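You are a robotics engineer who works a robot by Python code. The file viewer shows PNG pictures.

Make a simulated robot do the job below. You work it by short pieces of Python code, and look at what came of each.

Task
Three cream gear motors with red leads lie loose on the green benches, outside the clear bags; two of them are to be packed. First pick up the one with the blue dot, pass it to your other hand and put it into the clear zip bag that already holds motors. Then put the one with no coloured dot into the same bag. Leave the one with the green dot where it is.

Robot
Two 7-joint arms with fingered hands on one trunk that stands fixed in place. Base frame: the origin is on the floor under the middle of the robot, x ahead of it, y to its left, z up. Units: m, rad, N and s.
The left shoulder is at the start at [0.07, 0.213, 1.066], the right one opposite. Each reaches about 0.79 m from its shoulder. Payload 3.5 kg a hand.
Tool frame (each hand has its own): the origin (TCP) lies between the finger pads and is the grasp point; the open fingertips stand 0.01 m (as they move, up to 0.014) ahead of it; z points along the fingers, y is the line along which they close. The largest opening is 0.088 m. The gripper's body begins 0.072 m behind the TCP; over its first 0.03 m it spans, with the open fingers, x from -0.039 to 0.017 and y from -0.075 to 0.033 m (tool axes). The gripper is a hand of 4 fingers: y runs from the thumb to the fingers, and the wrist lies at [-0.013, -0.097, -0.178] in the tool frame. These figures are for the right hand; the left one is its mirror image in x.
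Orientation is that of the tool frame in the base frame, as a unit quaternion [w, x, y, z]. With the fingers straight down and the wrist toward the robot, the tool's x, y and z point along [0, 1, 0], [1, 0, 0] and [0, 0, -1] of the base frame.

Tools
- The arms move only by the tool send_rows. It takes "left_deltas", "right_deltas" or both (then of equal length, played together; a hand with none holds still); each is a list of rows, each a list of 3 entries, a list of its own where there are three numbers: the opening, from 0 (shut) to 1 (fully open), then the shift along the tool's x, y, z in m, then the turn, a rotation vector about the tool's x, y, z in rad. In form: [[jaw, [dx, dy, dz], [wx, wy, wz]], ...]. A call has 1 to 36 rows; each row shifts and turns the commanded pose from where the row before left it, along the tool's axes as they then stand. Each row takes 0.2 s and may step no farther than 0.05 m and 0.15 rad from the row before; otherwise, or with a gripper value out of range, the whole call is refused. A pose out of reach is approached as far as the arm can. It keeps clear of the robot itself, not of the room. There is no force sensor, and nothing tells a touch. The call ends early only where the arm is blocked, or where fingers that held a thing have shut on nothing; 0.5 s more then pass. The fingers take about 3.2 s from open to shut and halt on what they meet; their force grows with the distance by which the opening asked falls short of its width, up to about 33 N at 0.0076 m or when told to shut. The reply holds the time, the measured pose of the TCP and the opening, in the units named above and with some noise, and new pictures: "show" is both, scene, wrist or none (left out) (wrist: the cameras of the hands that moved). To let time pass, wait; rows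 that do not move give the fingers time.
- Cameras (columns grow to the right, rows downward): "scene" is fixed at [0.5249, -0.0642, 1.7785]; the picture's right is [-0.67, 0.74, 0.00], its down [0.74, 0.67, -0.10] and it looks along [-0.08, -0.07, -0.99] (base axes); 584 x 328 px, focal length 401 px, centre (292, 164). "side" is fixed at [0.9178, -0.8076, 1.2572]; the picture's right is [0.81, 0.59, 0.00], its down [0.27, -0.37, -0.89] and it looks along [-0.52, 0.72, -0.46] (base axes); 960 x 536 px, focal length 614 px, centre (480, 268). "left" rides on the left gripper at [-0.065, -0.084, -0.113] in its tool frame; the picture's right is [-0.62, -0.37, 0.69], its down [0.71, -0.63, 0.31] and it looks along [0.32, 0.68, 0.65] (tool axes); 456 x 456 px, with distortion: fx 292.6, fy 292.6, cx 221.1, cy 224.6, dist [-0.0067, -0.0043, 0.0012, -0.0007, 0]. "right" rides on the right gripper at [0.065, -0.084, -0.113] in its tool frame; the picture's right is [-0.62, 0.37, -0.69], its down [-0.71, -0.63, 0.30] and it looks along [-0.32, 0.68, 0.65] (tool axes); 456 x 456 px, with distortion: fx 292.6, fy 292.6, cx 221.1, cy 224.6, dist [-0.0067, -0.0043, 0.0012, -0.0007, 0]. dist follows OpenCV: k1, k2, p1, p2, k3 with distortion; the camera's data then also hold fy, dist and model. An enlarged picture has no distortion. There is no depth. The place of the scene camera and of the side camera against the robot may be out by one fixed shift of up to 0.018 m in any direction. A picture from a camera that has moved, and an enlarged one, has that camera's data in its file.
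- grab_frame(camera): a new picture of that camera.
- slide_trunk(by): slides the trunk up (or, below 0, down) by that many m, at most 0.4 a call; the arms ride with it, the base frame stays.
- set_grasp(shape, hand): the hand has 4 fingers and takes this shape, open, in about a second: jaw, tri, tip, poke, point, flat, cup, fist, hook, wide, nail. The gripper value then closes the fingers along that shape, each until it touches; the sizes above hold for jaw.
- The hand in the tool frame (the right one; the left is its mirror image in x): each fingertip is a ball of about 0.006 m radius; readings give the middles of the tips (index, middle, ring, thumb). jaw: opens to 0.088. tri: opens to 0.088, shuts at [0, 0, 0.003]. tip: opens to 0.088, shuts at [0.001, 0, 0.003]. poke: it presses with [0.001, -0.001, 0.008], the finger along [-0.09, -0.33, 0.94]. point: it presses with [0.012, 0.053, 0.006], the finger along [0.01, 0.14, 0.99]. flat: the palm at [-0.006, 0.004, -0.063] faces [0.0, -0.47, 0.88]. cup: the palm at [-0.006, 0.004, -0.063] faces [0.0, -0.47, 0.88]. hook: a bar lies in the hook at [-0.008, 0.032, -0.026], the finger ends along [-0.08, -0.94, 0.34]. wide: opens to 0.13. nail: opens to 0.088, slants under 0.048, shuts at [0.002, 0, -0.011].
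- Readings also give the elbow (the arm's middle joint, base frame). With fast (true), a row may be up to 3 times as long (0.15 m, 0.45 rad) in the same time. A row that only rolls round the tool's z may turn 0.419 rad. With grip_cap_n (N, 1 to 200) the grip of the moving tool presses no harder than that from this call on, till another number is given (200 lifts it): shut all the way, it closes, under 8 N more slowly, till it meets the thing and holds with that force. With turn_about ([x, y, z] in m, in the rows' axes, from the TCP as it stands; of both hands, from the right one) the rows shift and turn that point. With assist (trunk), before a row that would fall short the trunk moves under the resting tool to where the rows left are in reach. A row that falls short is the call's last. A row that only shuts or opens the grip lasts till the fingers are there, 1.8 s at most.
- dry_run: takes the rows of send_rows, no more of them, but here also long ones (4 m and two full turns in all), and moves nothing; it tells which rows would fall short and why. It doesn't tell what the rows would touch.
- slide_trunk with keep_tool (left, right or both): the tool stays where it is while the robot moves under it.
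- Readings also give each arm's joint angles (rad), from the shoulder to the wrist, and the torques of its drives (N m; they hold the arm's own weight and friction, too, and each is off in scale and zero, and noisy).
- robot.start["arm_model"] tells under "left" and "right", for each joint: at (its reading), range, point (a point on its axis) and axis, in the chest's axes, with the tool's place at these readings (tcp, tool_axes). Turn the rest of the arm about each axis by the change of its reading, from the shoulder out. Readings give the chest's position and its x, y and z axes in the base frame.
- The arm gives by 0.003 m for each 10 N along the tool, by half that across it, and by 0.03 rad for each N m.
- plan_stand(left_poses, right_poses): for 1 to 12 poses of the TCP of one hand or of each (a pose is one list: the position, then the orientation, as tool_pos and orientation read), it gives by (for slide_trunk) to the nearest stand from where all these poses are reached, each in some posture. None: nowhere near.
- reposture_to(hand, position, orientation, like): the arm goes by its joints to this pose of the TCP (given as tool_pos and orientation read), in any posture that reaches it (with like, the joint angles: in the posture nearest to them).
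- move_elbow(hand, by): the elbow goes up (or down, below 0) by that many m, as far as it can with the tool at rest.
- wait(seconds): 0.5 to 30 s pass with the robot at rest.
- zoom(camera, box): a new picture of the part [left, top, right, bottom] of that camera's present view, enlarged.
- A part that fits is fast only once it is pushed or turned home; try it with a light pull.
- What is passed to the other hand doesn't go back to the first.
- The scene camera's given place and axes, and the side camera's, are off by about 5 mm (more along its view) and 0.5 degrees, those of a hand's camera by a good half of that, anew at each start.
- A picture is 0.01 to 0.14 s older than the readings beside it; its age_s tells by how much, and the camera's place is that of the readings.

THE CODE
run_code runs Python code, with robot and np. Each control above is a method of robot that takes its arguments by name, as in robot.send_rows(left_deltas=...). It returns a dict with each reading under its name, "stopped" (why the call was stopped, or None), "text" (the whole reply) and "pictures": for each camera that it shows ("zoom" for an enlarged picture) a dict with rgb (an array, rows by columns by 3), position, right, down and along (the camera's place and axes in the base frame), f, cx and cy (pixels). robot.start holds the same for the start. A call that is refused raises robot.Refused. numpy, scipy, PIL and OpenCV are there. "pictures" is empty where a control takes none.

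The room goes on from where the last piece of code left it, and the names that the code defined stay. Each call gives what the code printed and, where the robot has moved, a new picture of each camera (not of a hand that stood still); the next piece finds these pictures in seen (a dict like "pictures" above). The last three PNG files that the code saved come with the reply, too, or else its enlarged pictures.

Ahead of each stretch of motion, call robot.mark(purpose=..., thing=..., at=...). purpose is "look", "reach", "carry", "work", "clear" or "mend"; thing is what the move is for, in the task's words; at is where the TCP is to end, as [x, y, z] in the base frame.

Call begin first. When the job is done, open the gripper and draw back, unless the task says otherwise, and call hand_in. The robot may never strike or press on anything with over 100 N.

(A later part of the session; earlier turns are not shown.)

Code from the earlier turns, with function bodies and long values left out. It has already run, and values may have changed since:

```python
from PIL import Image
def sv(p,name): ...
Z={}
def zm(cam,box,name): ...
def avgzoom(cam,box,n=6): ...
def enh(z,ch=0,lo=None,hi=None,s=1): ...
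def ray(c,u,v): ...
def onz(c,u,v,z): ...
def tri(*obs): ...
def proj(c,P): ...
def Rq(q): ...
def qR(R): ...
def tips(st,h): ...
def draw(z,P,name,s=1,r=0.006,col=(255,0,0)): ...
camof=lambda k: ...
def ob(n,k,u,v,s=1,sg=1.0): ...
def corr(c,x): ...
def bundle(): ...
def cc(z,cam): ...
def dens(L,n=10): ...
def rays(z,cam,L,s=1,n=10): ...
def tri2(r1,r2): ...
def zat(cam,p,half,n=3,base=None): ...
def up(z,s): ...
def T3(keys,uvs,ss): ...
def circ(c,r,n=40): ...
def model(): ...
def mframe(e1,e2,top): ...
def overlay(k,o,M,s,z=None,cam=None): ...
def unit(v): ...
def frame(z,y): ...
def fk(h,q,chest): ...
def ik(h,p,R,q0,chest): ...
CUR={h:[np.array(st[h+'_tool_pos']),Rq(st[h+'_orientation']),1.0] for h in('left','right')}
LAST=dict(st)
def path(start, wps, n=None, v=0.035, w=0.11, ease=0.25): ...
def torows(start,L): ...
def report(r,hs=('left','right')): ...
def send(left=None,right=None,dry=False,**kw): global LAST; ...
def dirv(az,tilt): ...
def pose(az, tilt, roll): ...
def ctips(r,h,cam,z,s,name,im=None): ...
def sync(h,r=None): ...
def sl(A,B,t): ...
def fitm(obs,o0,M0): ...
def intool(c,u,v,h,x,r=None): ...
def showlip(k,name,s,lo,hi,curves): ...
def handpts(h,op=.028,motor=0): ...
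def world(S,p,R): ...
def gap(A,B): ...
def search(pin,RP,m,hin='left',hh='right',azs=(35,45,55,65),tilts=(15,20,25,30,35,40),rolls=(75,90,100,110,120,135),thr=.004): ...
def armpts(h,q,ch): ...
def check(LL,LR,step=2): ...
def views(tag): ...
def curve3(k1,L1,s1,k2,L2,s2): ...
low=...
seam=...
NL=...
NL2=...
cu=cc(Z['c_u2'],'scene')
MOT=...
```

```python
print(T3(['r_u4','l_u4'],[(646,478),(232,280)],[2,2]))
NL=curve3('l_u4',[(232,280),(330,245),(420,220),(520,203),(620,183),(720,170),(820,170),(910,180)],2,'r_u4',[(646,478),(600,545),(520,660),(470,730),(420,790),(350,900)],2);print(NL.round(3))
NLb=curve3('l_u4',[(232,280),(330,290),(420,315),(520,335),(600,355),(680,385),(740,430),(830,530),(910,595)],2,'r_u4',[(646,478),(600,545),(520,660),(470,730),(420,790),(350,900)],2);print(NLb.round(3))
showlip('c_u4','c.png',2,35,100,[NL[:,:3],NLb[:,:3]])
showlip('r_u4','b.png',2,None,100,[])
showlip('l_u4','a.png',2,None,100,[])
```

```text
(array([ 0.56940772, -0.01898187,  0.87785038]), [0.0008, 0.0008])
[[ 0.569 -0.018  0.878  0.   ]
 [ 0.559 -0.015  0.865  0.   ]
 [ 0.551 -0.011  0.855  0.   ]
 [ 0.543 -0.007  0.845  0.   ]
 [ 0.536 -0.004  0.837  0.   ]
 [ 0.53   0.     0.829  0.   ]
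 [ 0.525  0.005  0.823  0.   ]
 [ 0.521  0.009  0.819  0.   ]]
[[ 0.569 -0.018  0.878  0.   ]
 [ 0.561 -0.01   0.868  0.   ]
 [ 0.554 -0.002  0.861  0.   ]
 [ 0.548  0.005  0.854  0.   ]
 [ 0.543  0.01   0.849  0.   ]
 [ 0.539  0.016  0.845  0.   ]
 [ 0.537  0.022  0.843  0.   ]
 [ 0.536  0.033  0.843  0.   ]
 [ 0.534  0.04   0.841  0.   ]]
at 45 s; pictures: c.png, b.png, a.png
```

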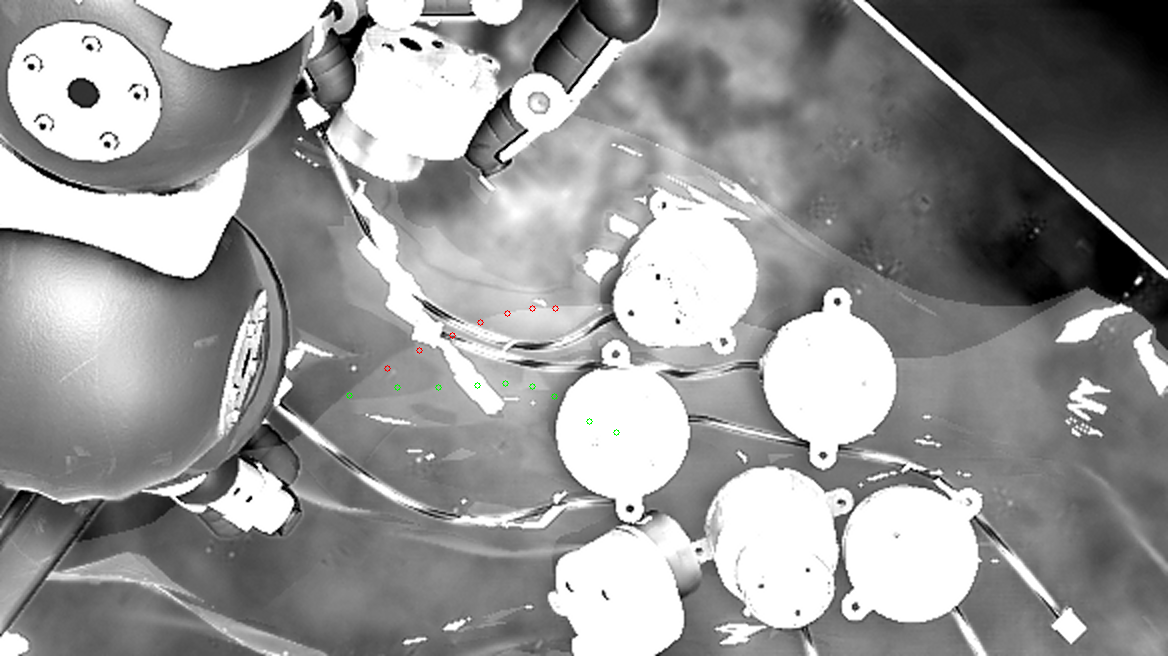

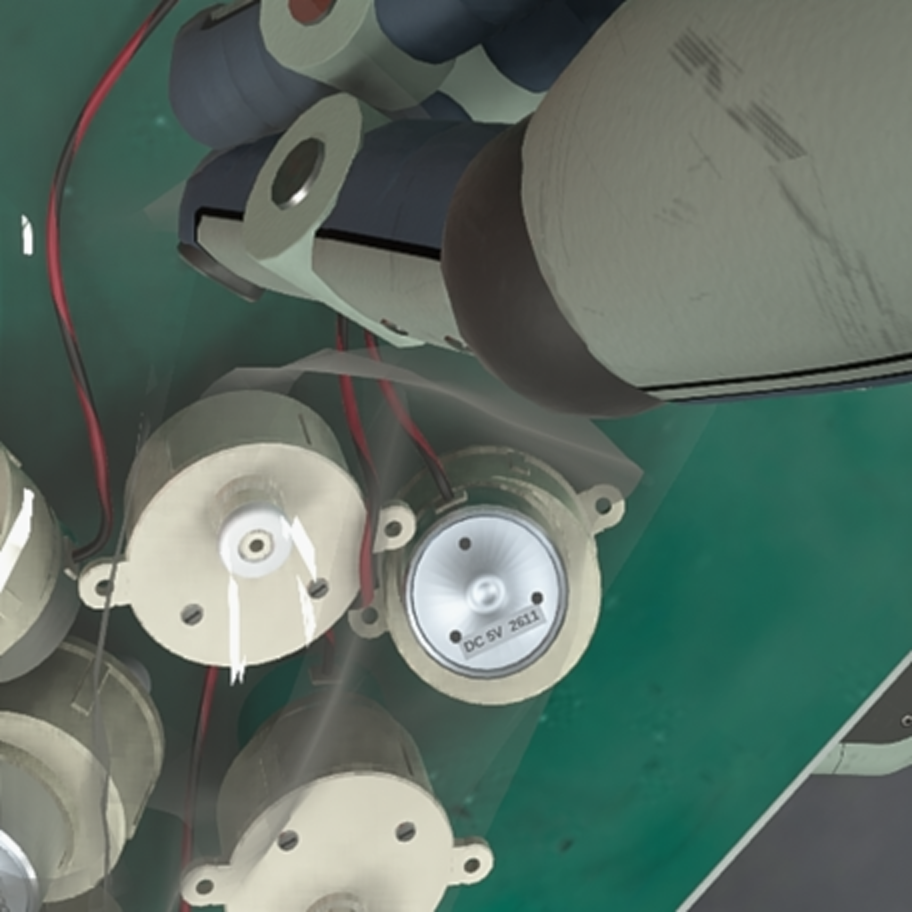

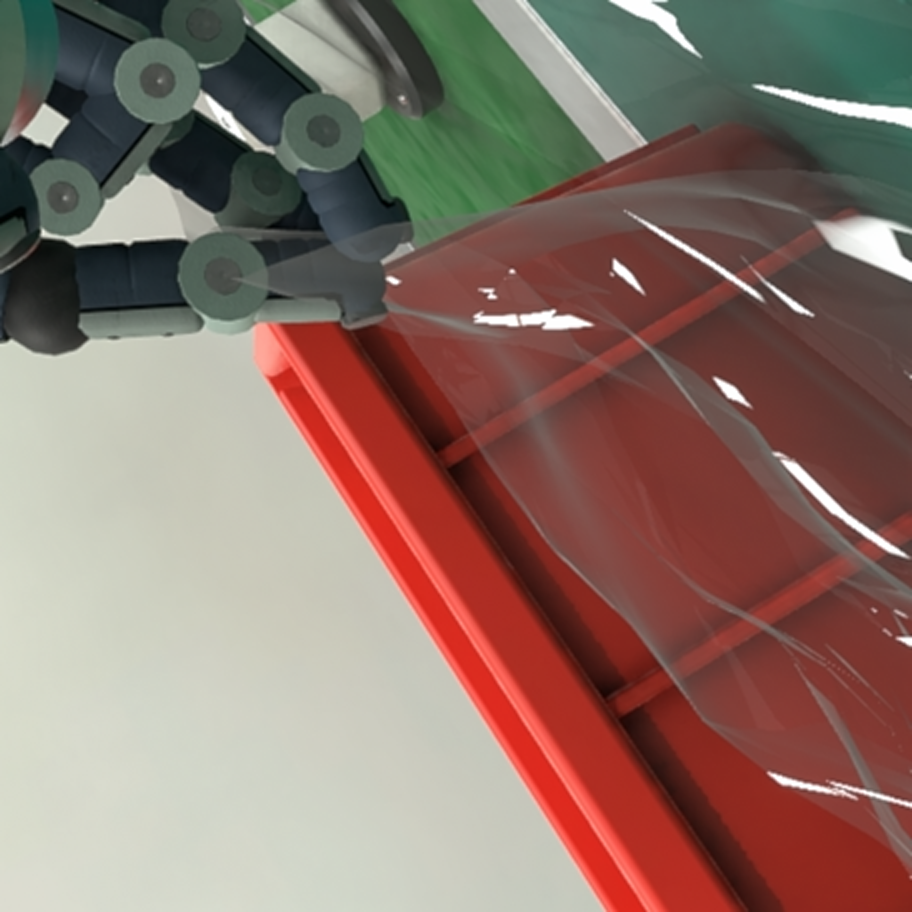

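```python
NLs=np.r_[np.c_[NL[:,:3],np.zeros(len(NL))],[[.514,.02,.813,0],[.504,.038,.802,0],[.494,.056,.791,0]]]
def withmotor(h,op=.028,sgn=1): return np.r_[handpts(h,op),[[0,0,.003,.02],[0,0,.003+sgn*.012,.015]]]
def check2(L,h='left',sgn=1,obst=None,op=.028):
    o='right' if h=='left' else 'left'
    ch=np.array(LAST['chest position']); q=np.array(LAST[h+'_joint angles'])
    B=np.r_[world(handpts(o,0),LAST[o+'_tool_pos'],Rq(LAST[o+'_orientation'])),armpts(o,np.array(LAST[o+'_joint angles']),ch)]
    for i,a in enumerate(L):
        if i%2 and i<len(L)-1: continue
        q,e,_=ik(h,a[0],a[1],q,ch)
        A=np.r_[world(withmotor(h,op,sgn),a[0],a[1]),armpts(h,q,ch)]
        print(i,np.round(a[0],3),'other %.3f low %.3f mot %.3f lip %.3f'%(gap(A,B),(A[:,2]-A[:,3]).min(),gap(A,MOT),gap(A,NLs if obst is None else obst)),q.round(1),round(e,3))
INS=[(np.array([.527,-.063,.85]),pose(20,23,95),0,.015),(np.array([.553,-.055,.815]),pose(30,22,100),0,.012),(np.array([.582,-.018,.793]),pose(42,21,103),0,.01)]
L1=path(CUR['left'],INS); check2(L1)
L2=path(L1[-1],[(np.array([.601,.022,.784]),pose(52,21,103),0,.009)]); check2(L2)
send(left=L1+L2,dry=True)
```

```text
0 [ 0.506 -0.055  0.898] other 0.032 low 0.865 mot 0.112 lip 0.046 [ 1.9  0.1  1.2  2.   1.   1.1 -1.4] 0.0
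2 [ 0.511 -0.059  0.884] other 0.026 low 0.852 mot 0.104 lip 0.040 [ 1.8  0.1  1.2  2.   0.9  1.2 -1.6] 0.0
4 [ 0.522 -0.063  0.86 ] other 0.022 low 0.830 mot 0.090 lip 0.034 [ 1.7  0.1  1.2  1.9  0.8  1.2 -1.8] 0.0
6 [ 0.535 -0.062  0.838] other 0.025 low 0.811 mot 0.076 lip 0.031 [ 1.6  0.1  1.2  1.8  0.8  1.2 -1.9] 0.0
8 [ 0.549 -0.057  0.819] other 0.028 low 0.796 mot 0.066 lip 0.027 [ 1.5  0.   1.3  1.7  0.9  1.2 -1.9] 0.0
10 [ 0.561 -0.049  0.807] other 0.029 low 0.786 mot 0.059 lip 0.024 [ 1.4  0.   1.4  1.6  0.9  1.3 -2. ] 0.0
12 [ 0.573 -0.035  0.798] other 0.023 low 0.777 mot 0.047 lip 0.021 [ 1.4  0.   1.4  1.5  0.9  1.3 -2. ] 0.0
14 [ 0.58  -0.023  0.794] other 0.021 low 0.773 mot 0.037 lip 0.013 [ 1.4  0.   1.4  1.4  0.9  1.3 -2. ] 0.0
16 [ 0.582 -0.018  0.793] other 0.019 low 0.772 mot 0.034 lip 0.011 [ 1.3  0.   1.4  1.4  0.9  1.3 -2. ] 0.0
0 [ 0.583 -0.016  0.793] other 0.019 low 0.771 mot 0.033 lip 0.010 [ 1.4 -0.   1.4  1.4  1.   1.3 -1.9] 0.0
2 [ 0.59  -0.002  0.789] other 0.014 low 0.768 mot 0.024 lip 0.008 [ 1.3  0.   1.5  1.4  0.9  1.3 -2. ] 0.0
4 [0.597 0.013 0.786] other 0.009 low 0.765 mot 0.018 lip 0.007 [ 1.3  0.   1.5  1.3  0.9  1.4 -2.1] 0.0
6 [0.601 0.022 0.784] other 0.006 low 0.763 mot 0.016 lip 0.007 [ 1.3  0.   1.5  1.3  0.9  1.4 -2.1] 0.0
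24 rows; max {'left_deltas': (np.float64(0.014), np.float64(0.048))} every row is in reach
left fingertips at the last pose, as now bent (base frame): [[0.613, 0.011, 0.772], [0.619, 0.013, 0.785], [0.575, -0.013, 0.823], [0.588, 0.037, 0.786]]
at 45 s; pictures: scene, side
```

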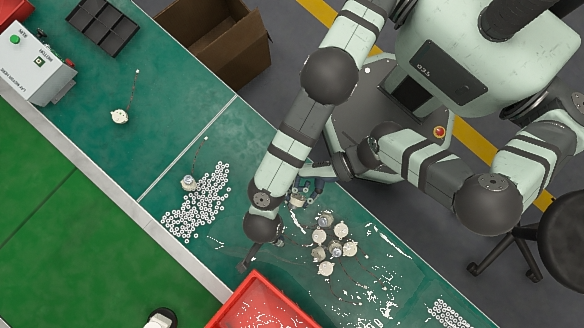

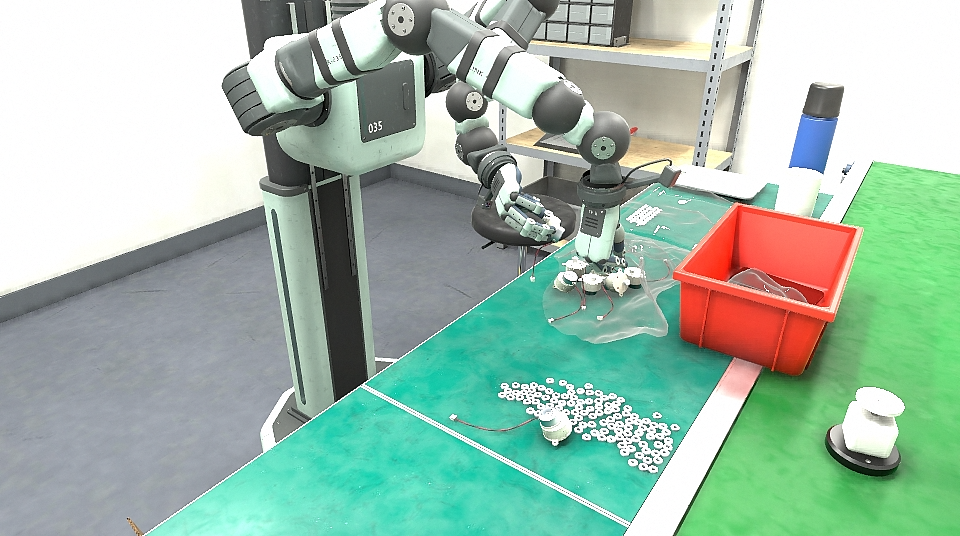

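```python
INS=[(np.array([.535,-.052,.845]),pose(20,22,97),0,.015),(np.array([.558,-.047,.813]),pose(30,21,101),0,.012),(np.array([.582,-.018,.793]),pose(42,20,104),0,.01)]
L1=path(CUR['left'],INS); check2(L1)
robot.mark(purpose='carry',thing='gear motor with the blue dot, into the clear zip bag',at=[.601,.022,.784])
r=send(left=L1)
def views2(tag,h='left'):
    Z['s_'+tag]=avgzoom('side',[500,215,710,365],4);Z['r_'+tag]=avgzoom('right',[0,140,316,456],4);Z['l_'+tag]=avgzoom('left',[126,100,456,430],4)
    showlip('s_'+tag,'a.png',1,None,0,[]);showlip('r_'+tag,'b.png',2,None,0,[]);showlip('l_'+tag,'c.png',2,None,0,[])
views2('i1')
```

```text
0 [ 0.506 -0.055  0.898] other 0.031 low 0.865 mot 0.112 lip 0.045 [ 1.9  0.1  1.2  2.   1.   1.1 -1.4] 0.0
2 [ 0.513 -0.055  0.884] other 0.024 low 0.852 mot 0.101 lip 0.035 [ 1.8  0.1  1.2  2.   0.9  1.1 -1.7] 0.0
4 [ 0.526 -0.053  0.86 ] other 0.017 low 0.830 mot 0.085 lip 0.024 [ 1.7  0.1  1.1  1.9  0.8  1.1 -1.8] 0.0
6 [ 0.54  -0.051  0.837] other 0.020 low 0.810 mot 0.070 lip 0.019 [ 1.7  0.1  1.1  1.8  0.8  1.1 -1.9] 0.0
8 [ 0.554 -0.048  0.818] other 0.026 low 0.794 mot 0.061 lip 0.018 [ 1.5  0.   1.2  1.7  0.8  1.2 -1.9] 0.0
10 [ 0.566 -0.042  0.805] other 0.025 low 0.783 mot 0.054 lip 0.020 [ 1.4  0.   1.3  1.6  0.9  1.3 -2. ] 0.0
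12 [ 0.576 -0.028  0.796] other 0.022 low 0.775 mot 0.042 lip 0.016 [ 1.4  0.   1.4  1.5  0.9  1.3 -2. ] 0.0
14 [ 0.581 -0.019  0.793] other 0.021 low 0.772 mot 0.035 lip 0.011 [ 1.3  0.   1.4  1.4  0.9  1.3 -2.1] 0.0
15 [ 0.582 -0.018  0.793] other 0.020 low 0.772 mot 0.034 lip 0.011 [ 1.3  0.   1.4  1.4  0.9  1.3 -2.1] 0.0
t 49.0 stopped None chest [0.0034, -0.0002, 1.0649]
left [0.5826, -0.019, 0.793] err [ 0.0006 -0.001   0.    ] [-0.007  0.002  0.001] open 0.0251 q [1.676, -0.244, 0.955, 1.395, 1.162, 0.934, -1.309] elbow [0.3509, 0.1179, 1.0782]
at 49 s; pictures: scene, left, side, a.png, b.png, c.png
```

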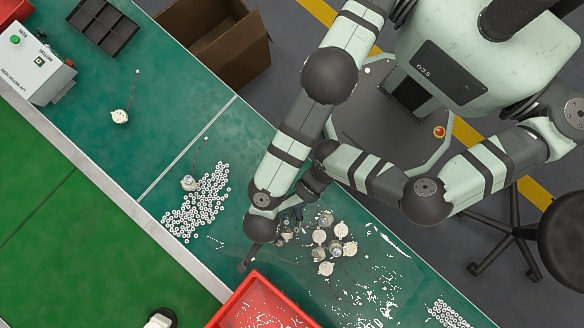

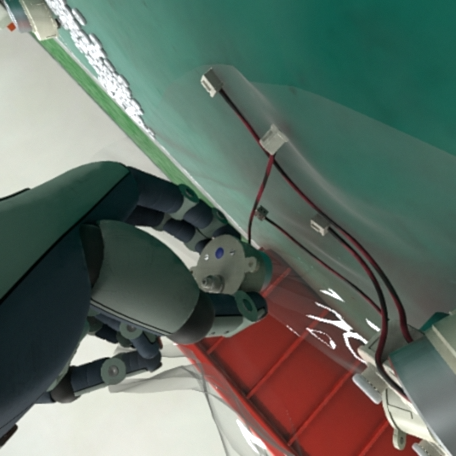

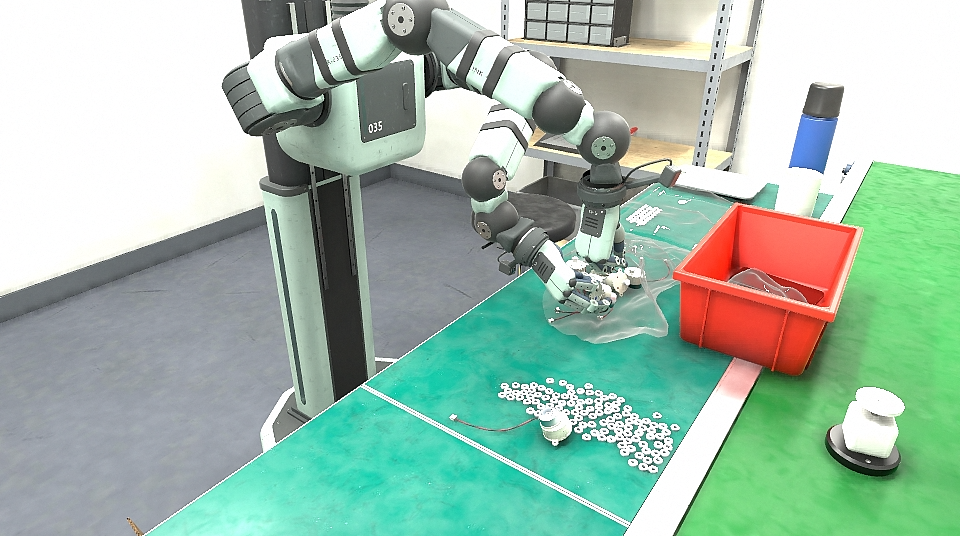

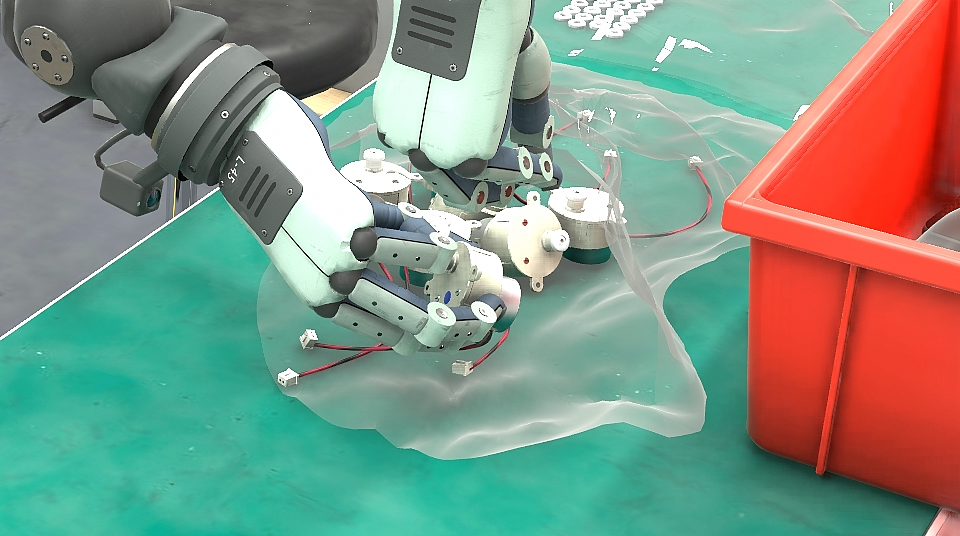

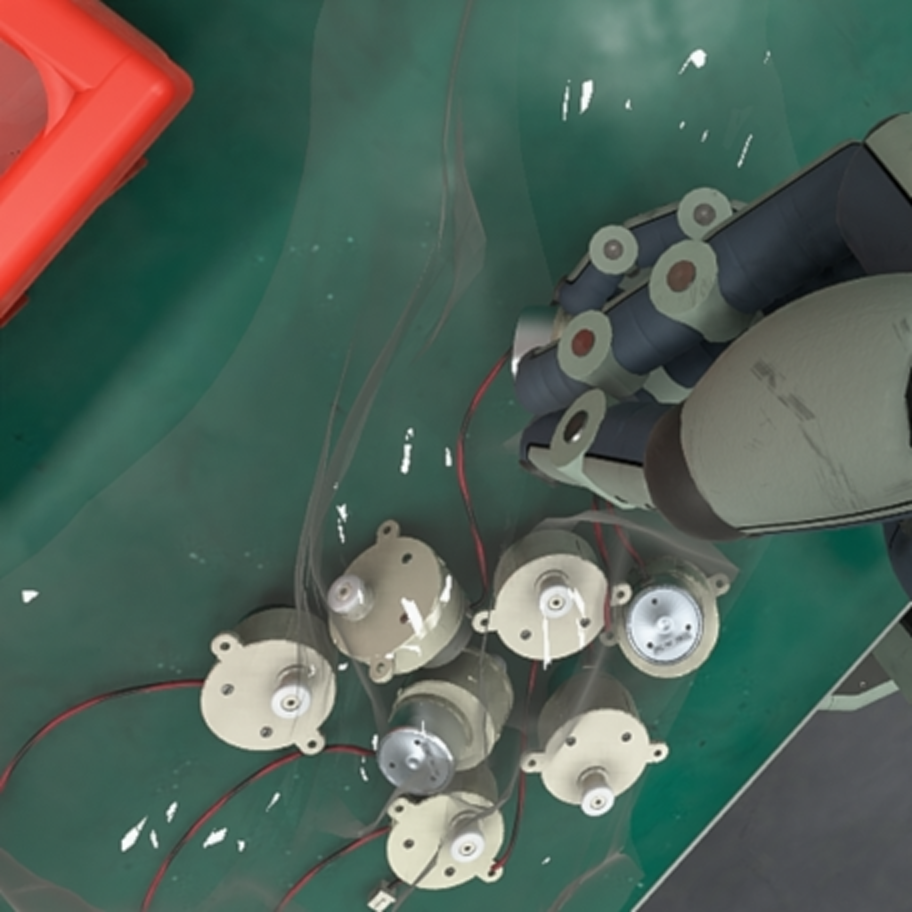

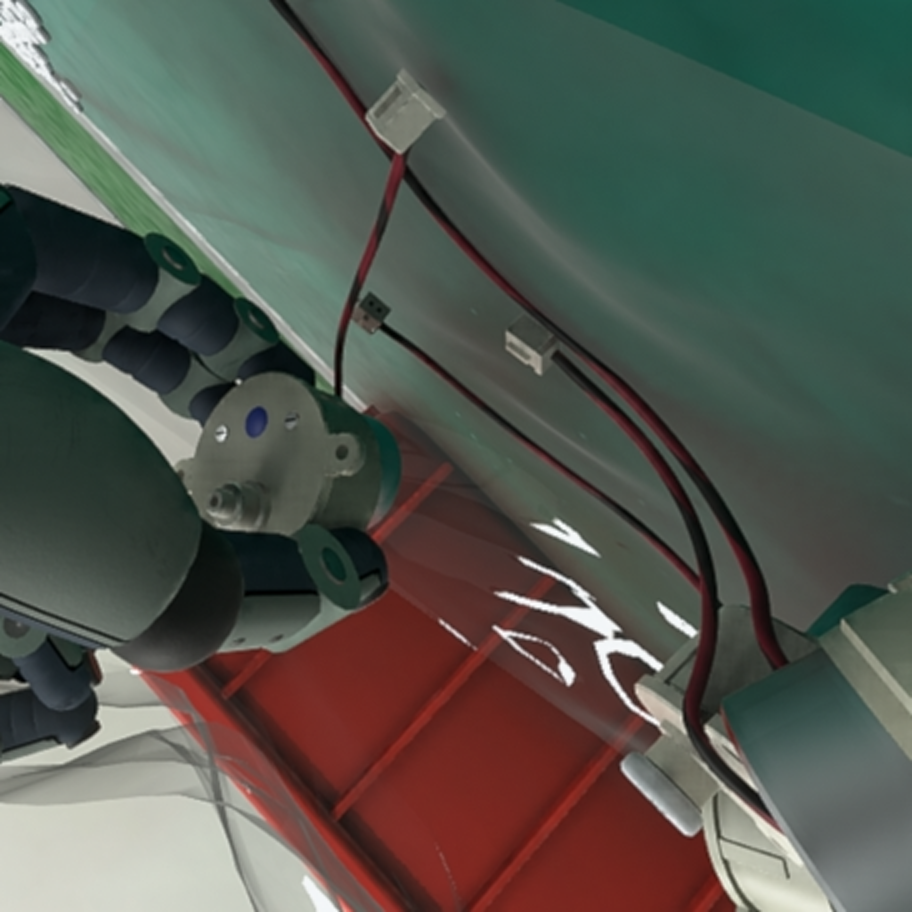

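```python
pI=np.array([.603,.024,.782]);RI=pose(52,19,105)
L2=path(CUR['left'],[(pI,RI,0,.009)]); check2(L2); check2(L2[-1:],op=.044)
r=send(left=L2); print(r['right_tool_pos'])
views2('i2')
```

```text
0 [ 0.583 -0.016  0.793] other 0.020 low 0.772 mot 0.033 lip 0.010 [ 1.4 -0.   1.4  1.4  1.   1.3 -1.9] 0.0
2 [ 0.589 -0.004  0.789] other 0.017 low 0.768 mot 0.026 lip 0.009 [ 1.3  0.   1.4  1.4  0.9  1.3 -2. ] 0.0
4 [0.596 0.01  0.786] other 0.014 low 0.765 mot 0.020 lip 0.009 [ 1.3  0.   1.5  1.3  0.9  1.4 -2.1] 0.0
6 [0.602 0.022 0.782] other 0.011 low 0.761 mot 0.016 lip 0.010 [ 1.3  0.   1.5  1.3  0.9  1.4 -2.1] 0.0
7 [0.603 0.024 0.782] other 0.010 low 0.761 mot 0.015 lip 0.010 [ 1.3  0.   1.5  1.3  0.9  1.4 -2.1] 0.0
0 [0.603 0.024 0.782] other 0.010 low 0.761 mot 0.009 lip 0.009 [ 1.3 -0.   1.4  1.3  1.   1.3 -1.9] 0.0
t 51.0 stopped None chest [0.0034, -0.0001, 1.0649]
left [0.6023, 0.0245, 0.7819] err [-0.0007  0.0005 -0.0001] [-0.004  0.    -0.008] open 0.0253 q [1.613, -0.246, 0.93, 1.229, 1.218, 0.888, -1.292] elbow [0.3516, 0.1192, 1.0626]
[0.6037, -0.0205, 0.8567]
at 51 s; pictures: scene, left, side, a.png, b.png, c.png
```

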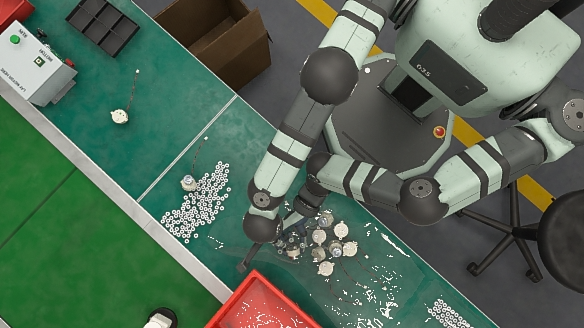

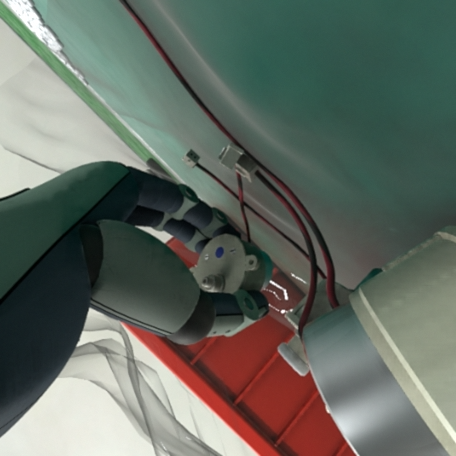

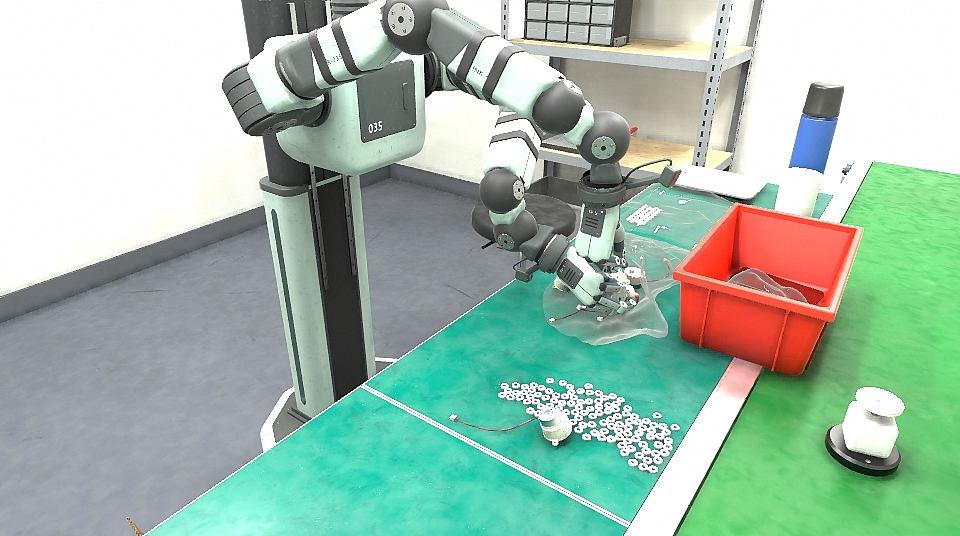

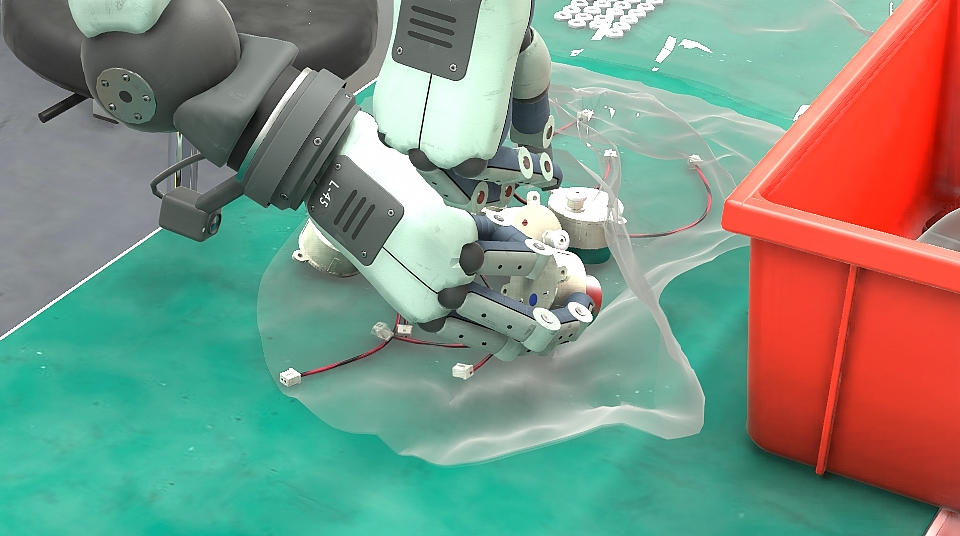

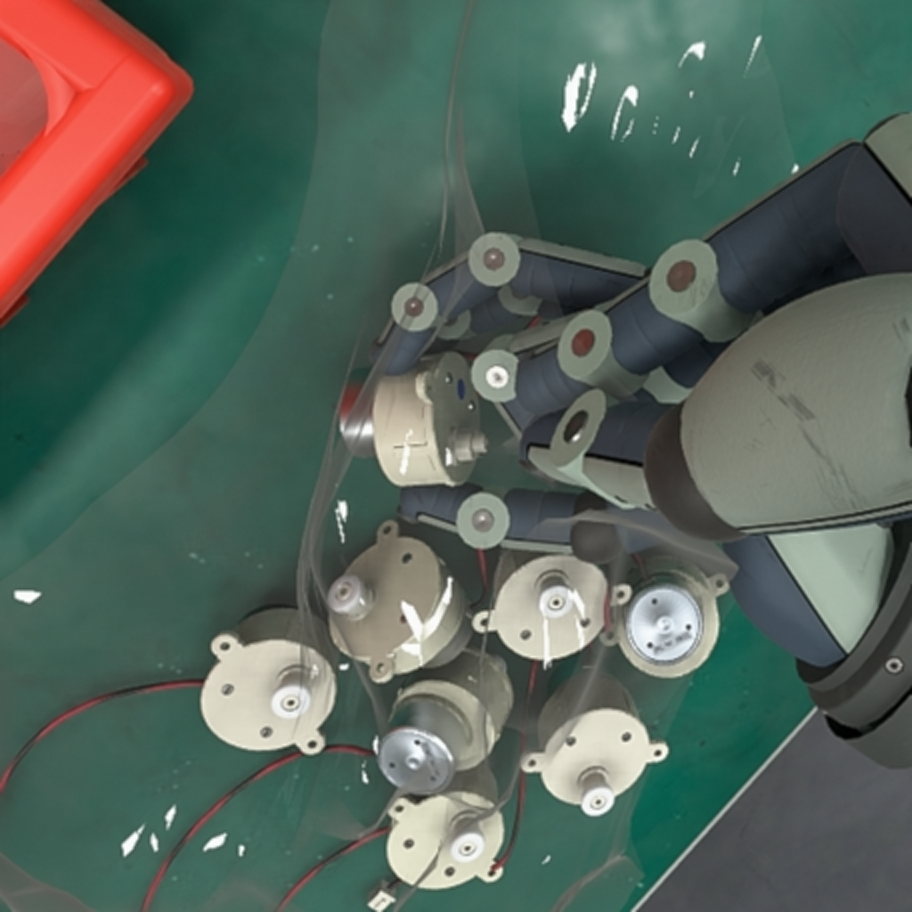

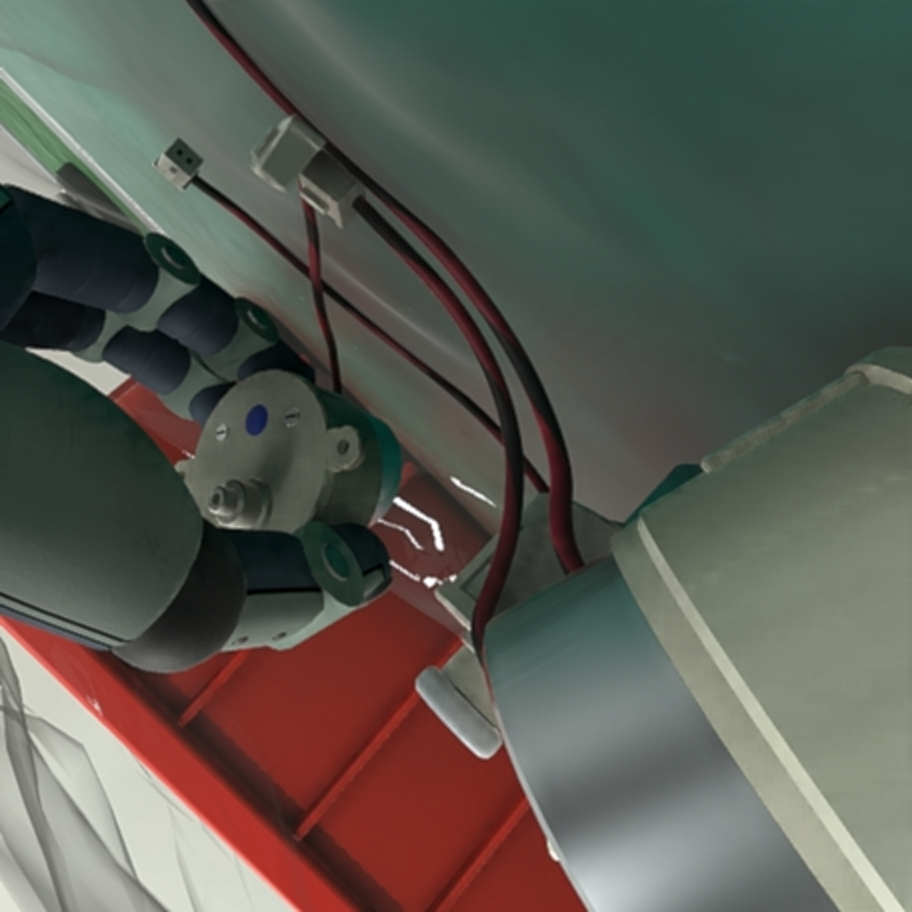

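```python
pI2=pI+[.001,.001,-.004]
r=send(left=[[pI+[0,0,-.002],RI,0],[pI2,RI,0],[pI2,RI,.38],[pI2,RI,.54]]); print(r['left_fingertips'])
views2('i3')
```

```text
t 55.7 stopped None chest [0.0034, -0.0001, 1.0649]
left [0.6042, 0.0229, 0.7773] err [ 0.0002 -0.0021 -0.0007] [-0.004  0.    -0.008] open 0.0479 q [1.606, -0.248, 0.922, 1.22, 1.206, 0.888, -1.297] elbow [0.3491, 0.1177, 1.0565]
[[-0.0066, 0.0287, 0.0024], [0.008, 0.0305, 0.003], [0.0199, -0.0062, -0.0474], [0.0011, -0.0316, 0.0029]]
at 56 s; pictures: scene, left, side, a.png, b.png, c.png
```

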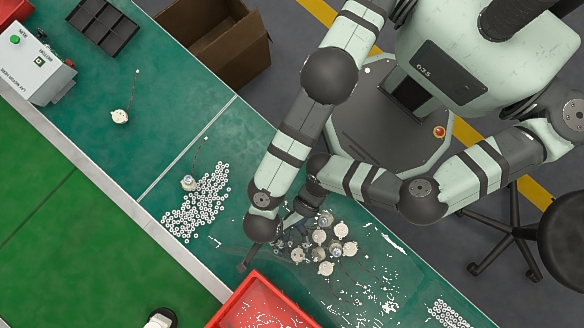

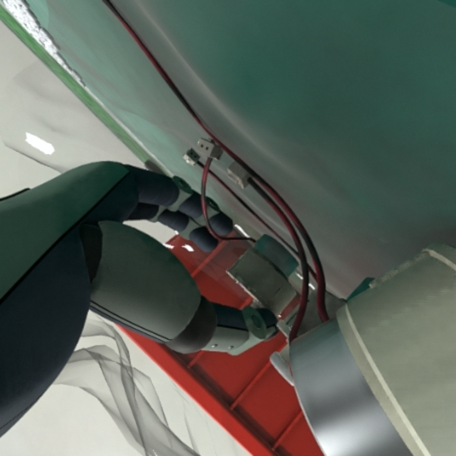

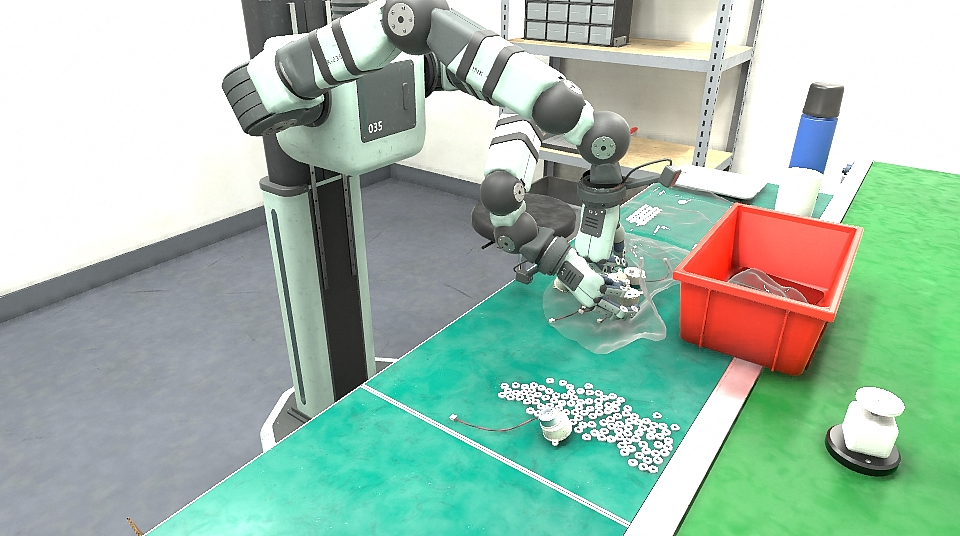

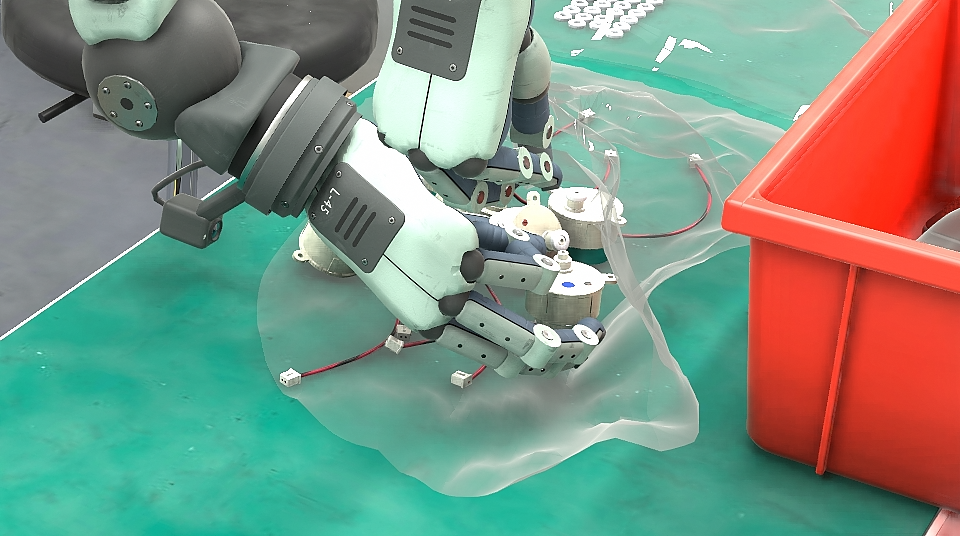

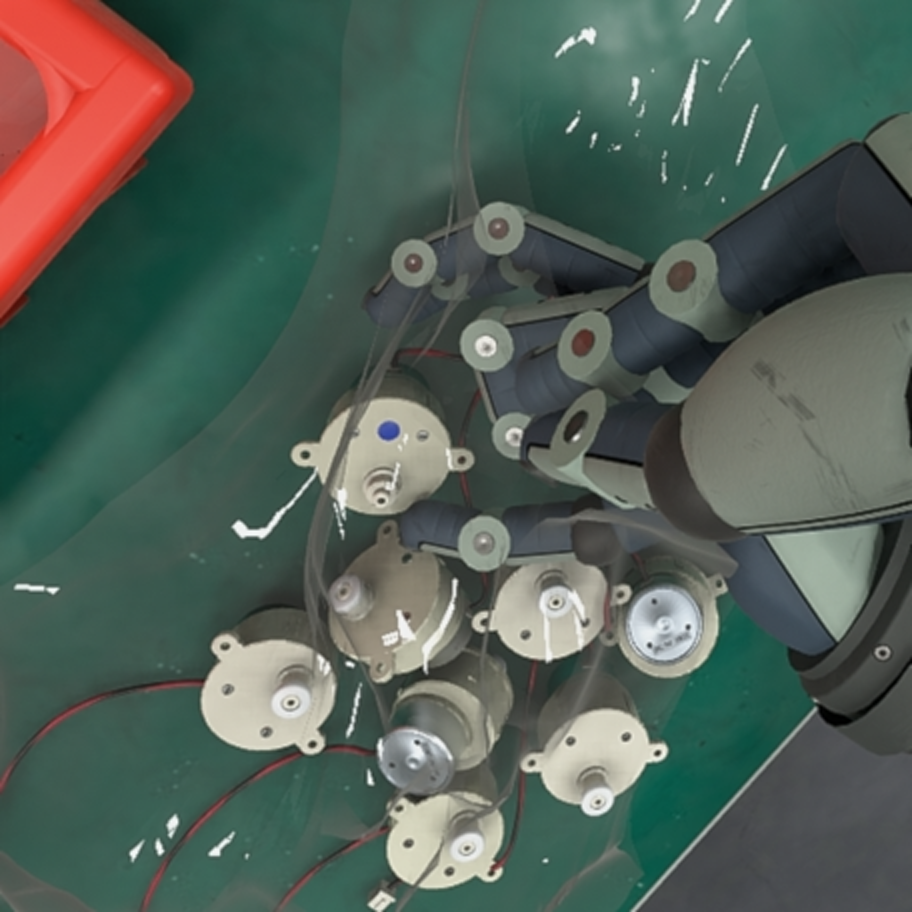

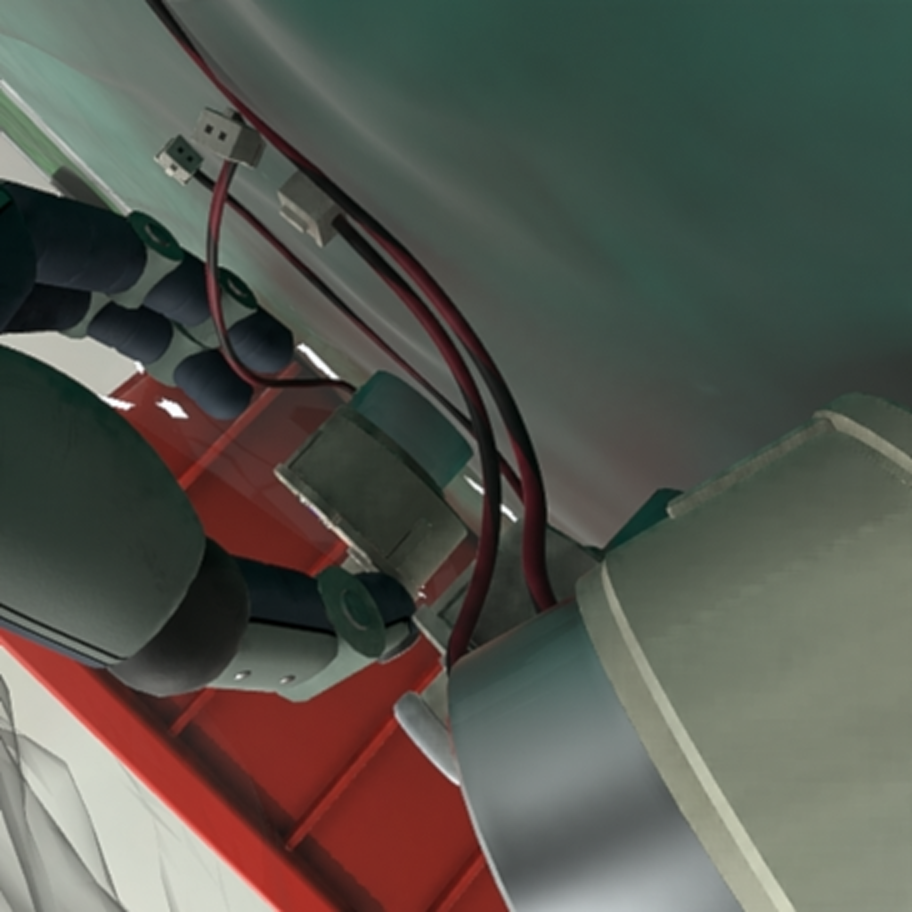

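```python
Image.fromarray(up(Z['s_P'],1)).save('a.png');Image.fromarray(up(Z['c_P'],2)).save('b.png');Image.fromarray(up(Z['r_P2'],2)).save('c.png')
print(T3(['s_i3','r_i3'],[(568,285),(388,430)],[1,2]),T3(['s_i3','r_i3'],[(562,252),(381,498)],[1,2]),T3(['s_i3','l_i3'],[(394,343),(228,137)],[1,2]))
```

```text
(array([0.60818173, 0.03110911, 0.78170417]), [0.0001, 0.0001]) (array([0.59909136, 0.04372823, 0.7898833 ]), [0.0004, 0.0004]) (array([ 0.5495158 , -0.01913715,  0.75458306]), [0.0006, 0.0006])
at 56 s; pictures: a.png, b.png, c.png
```

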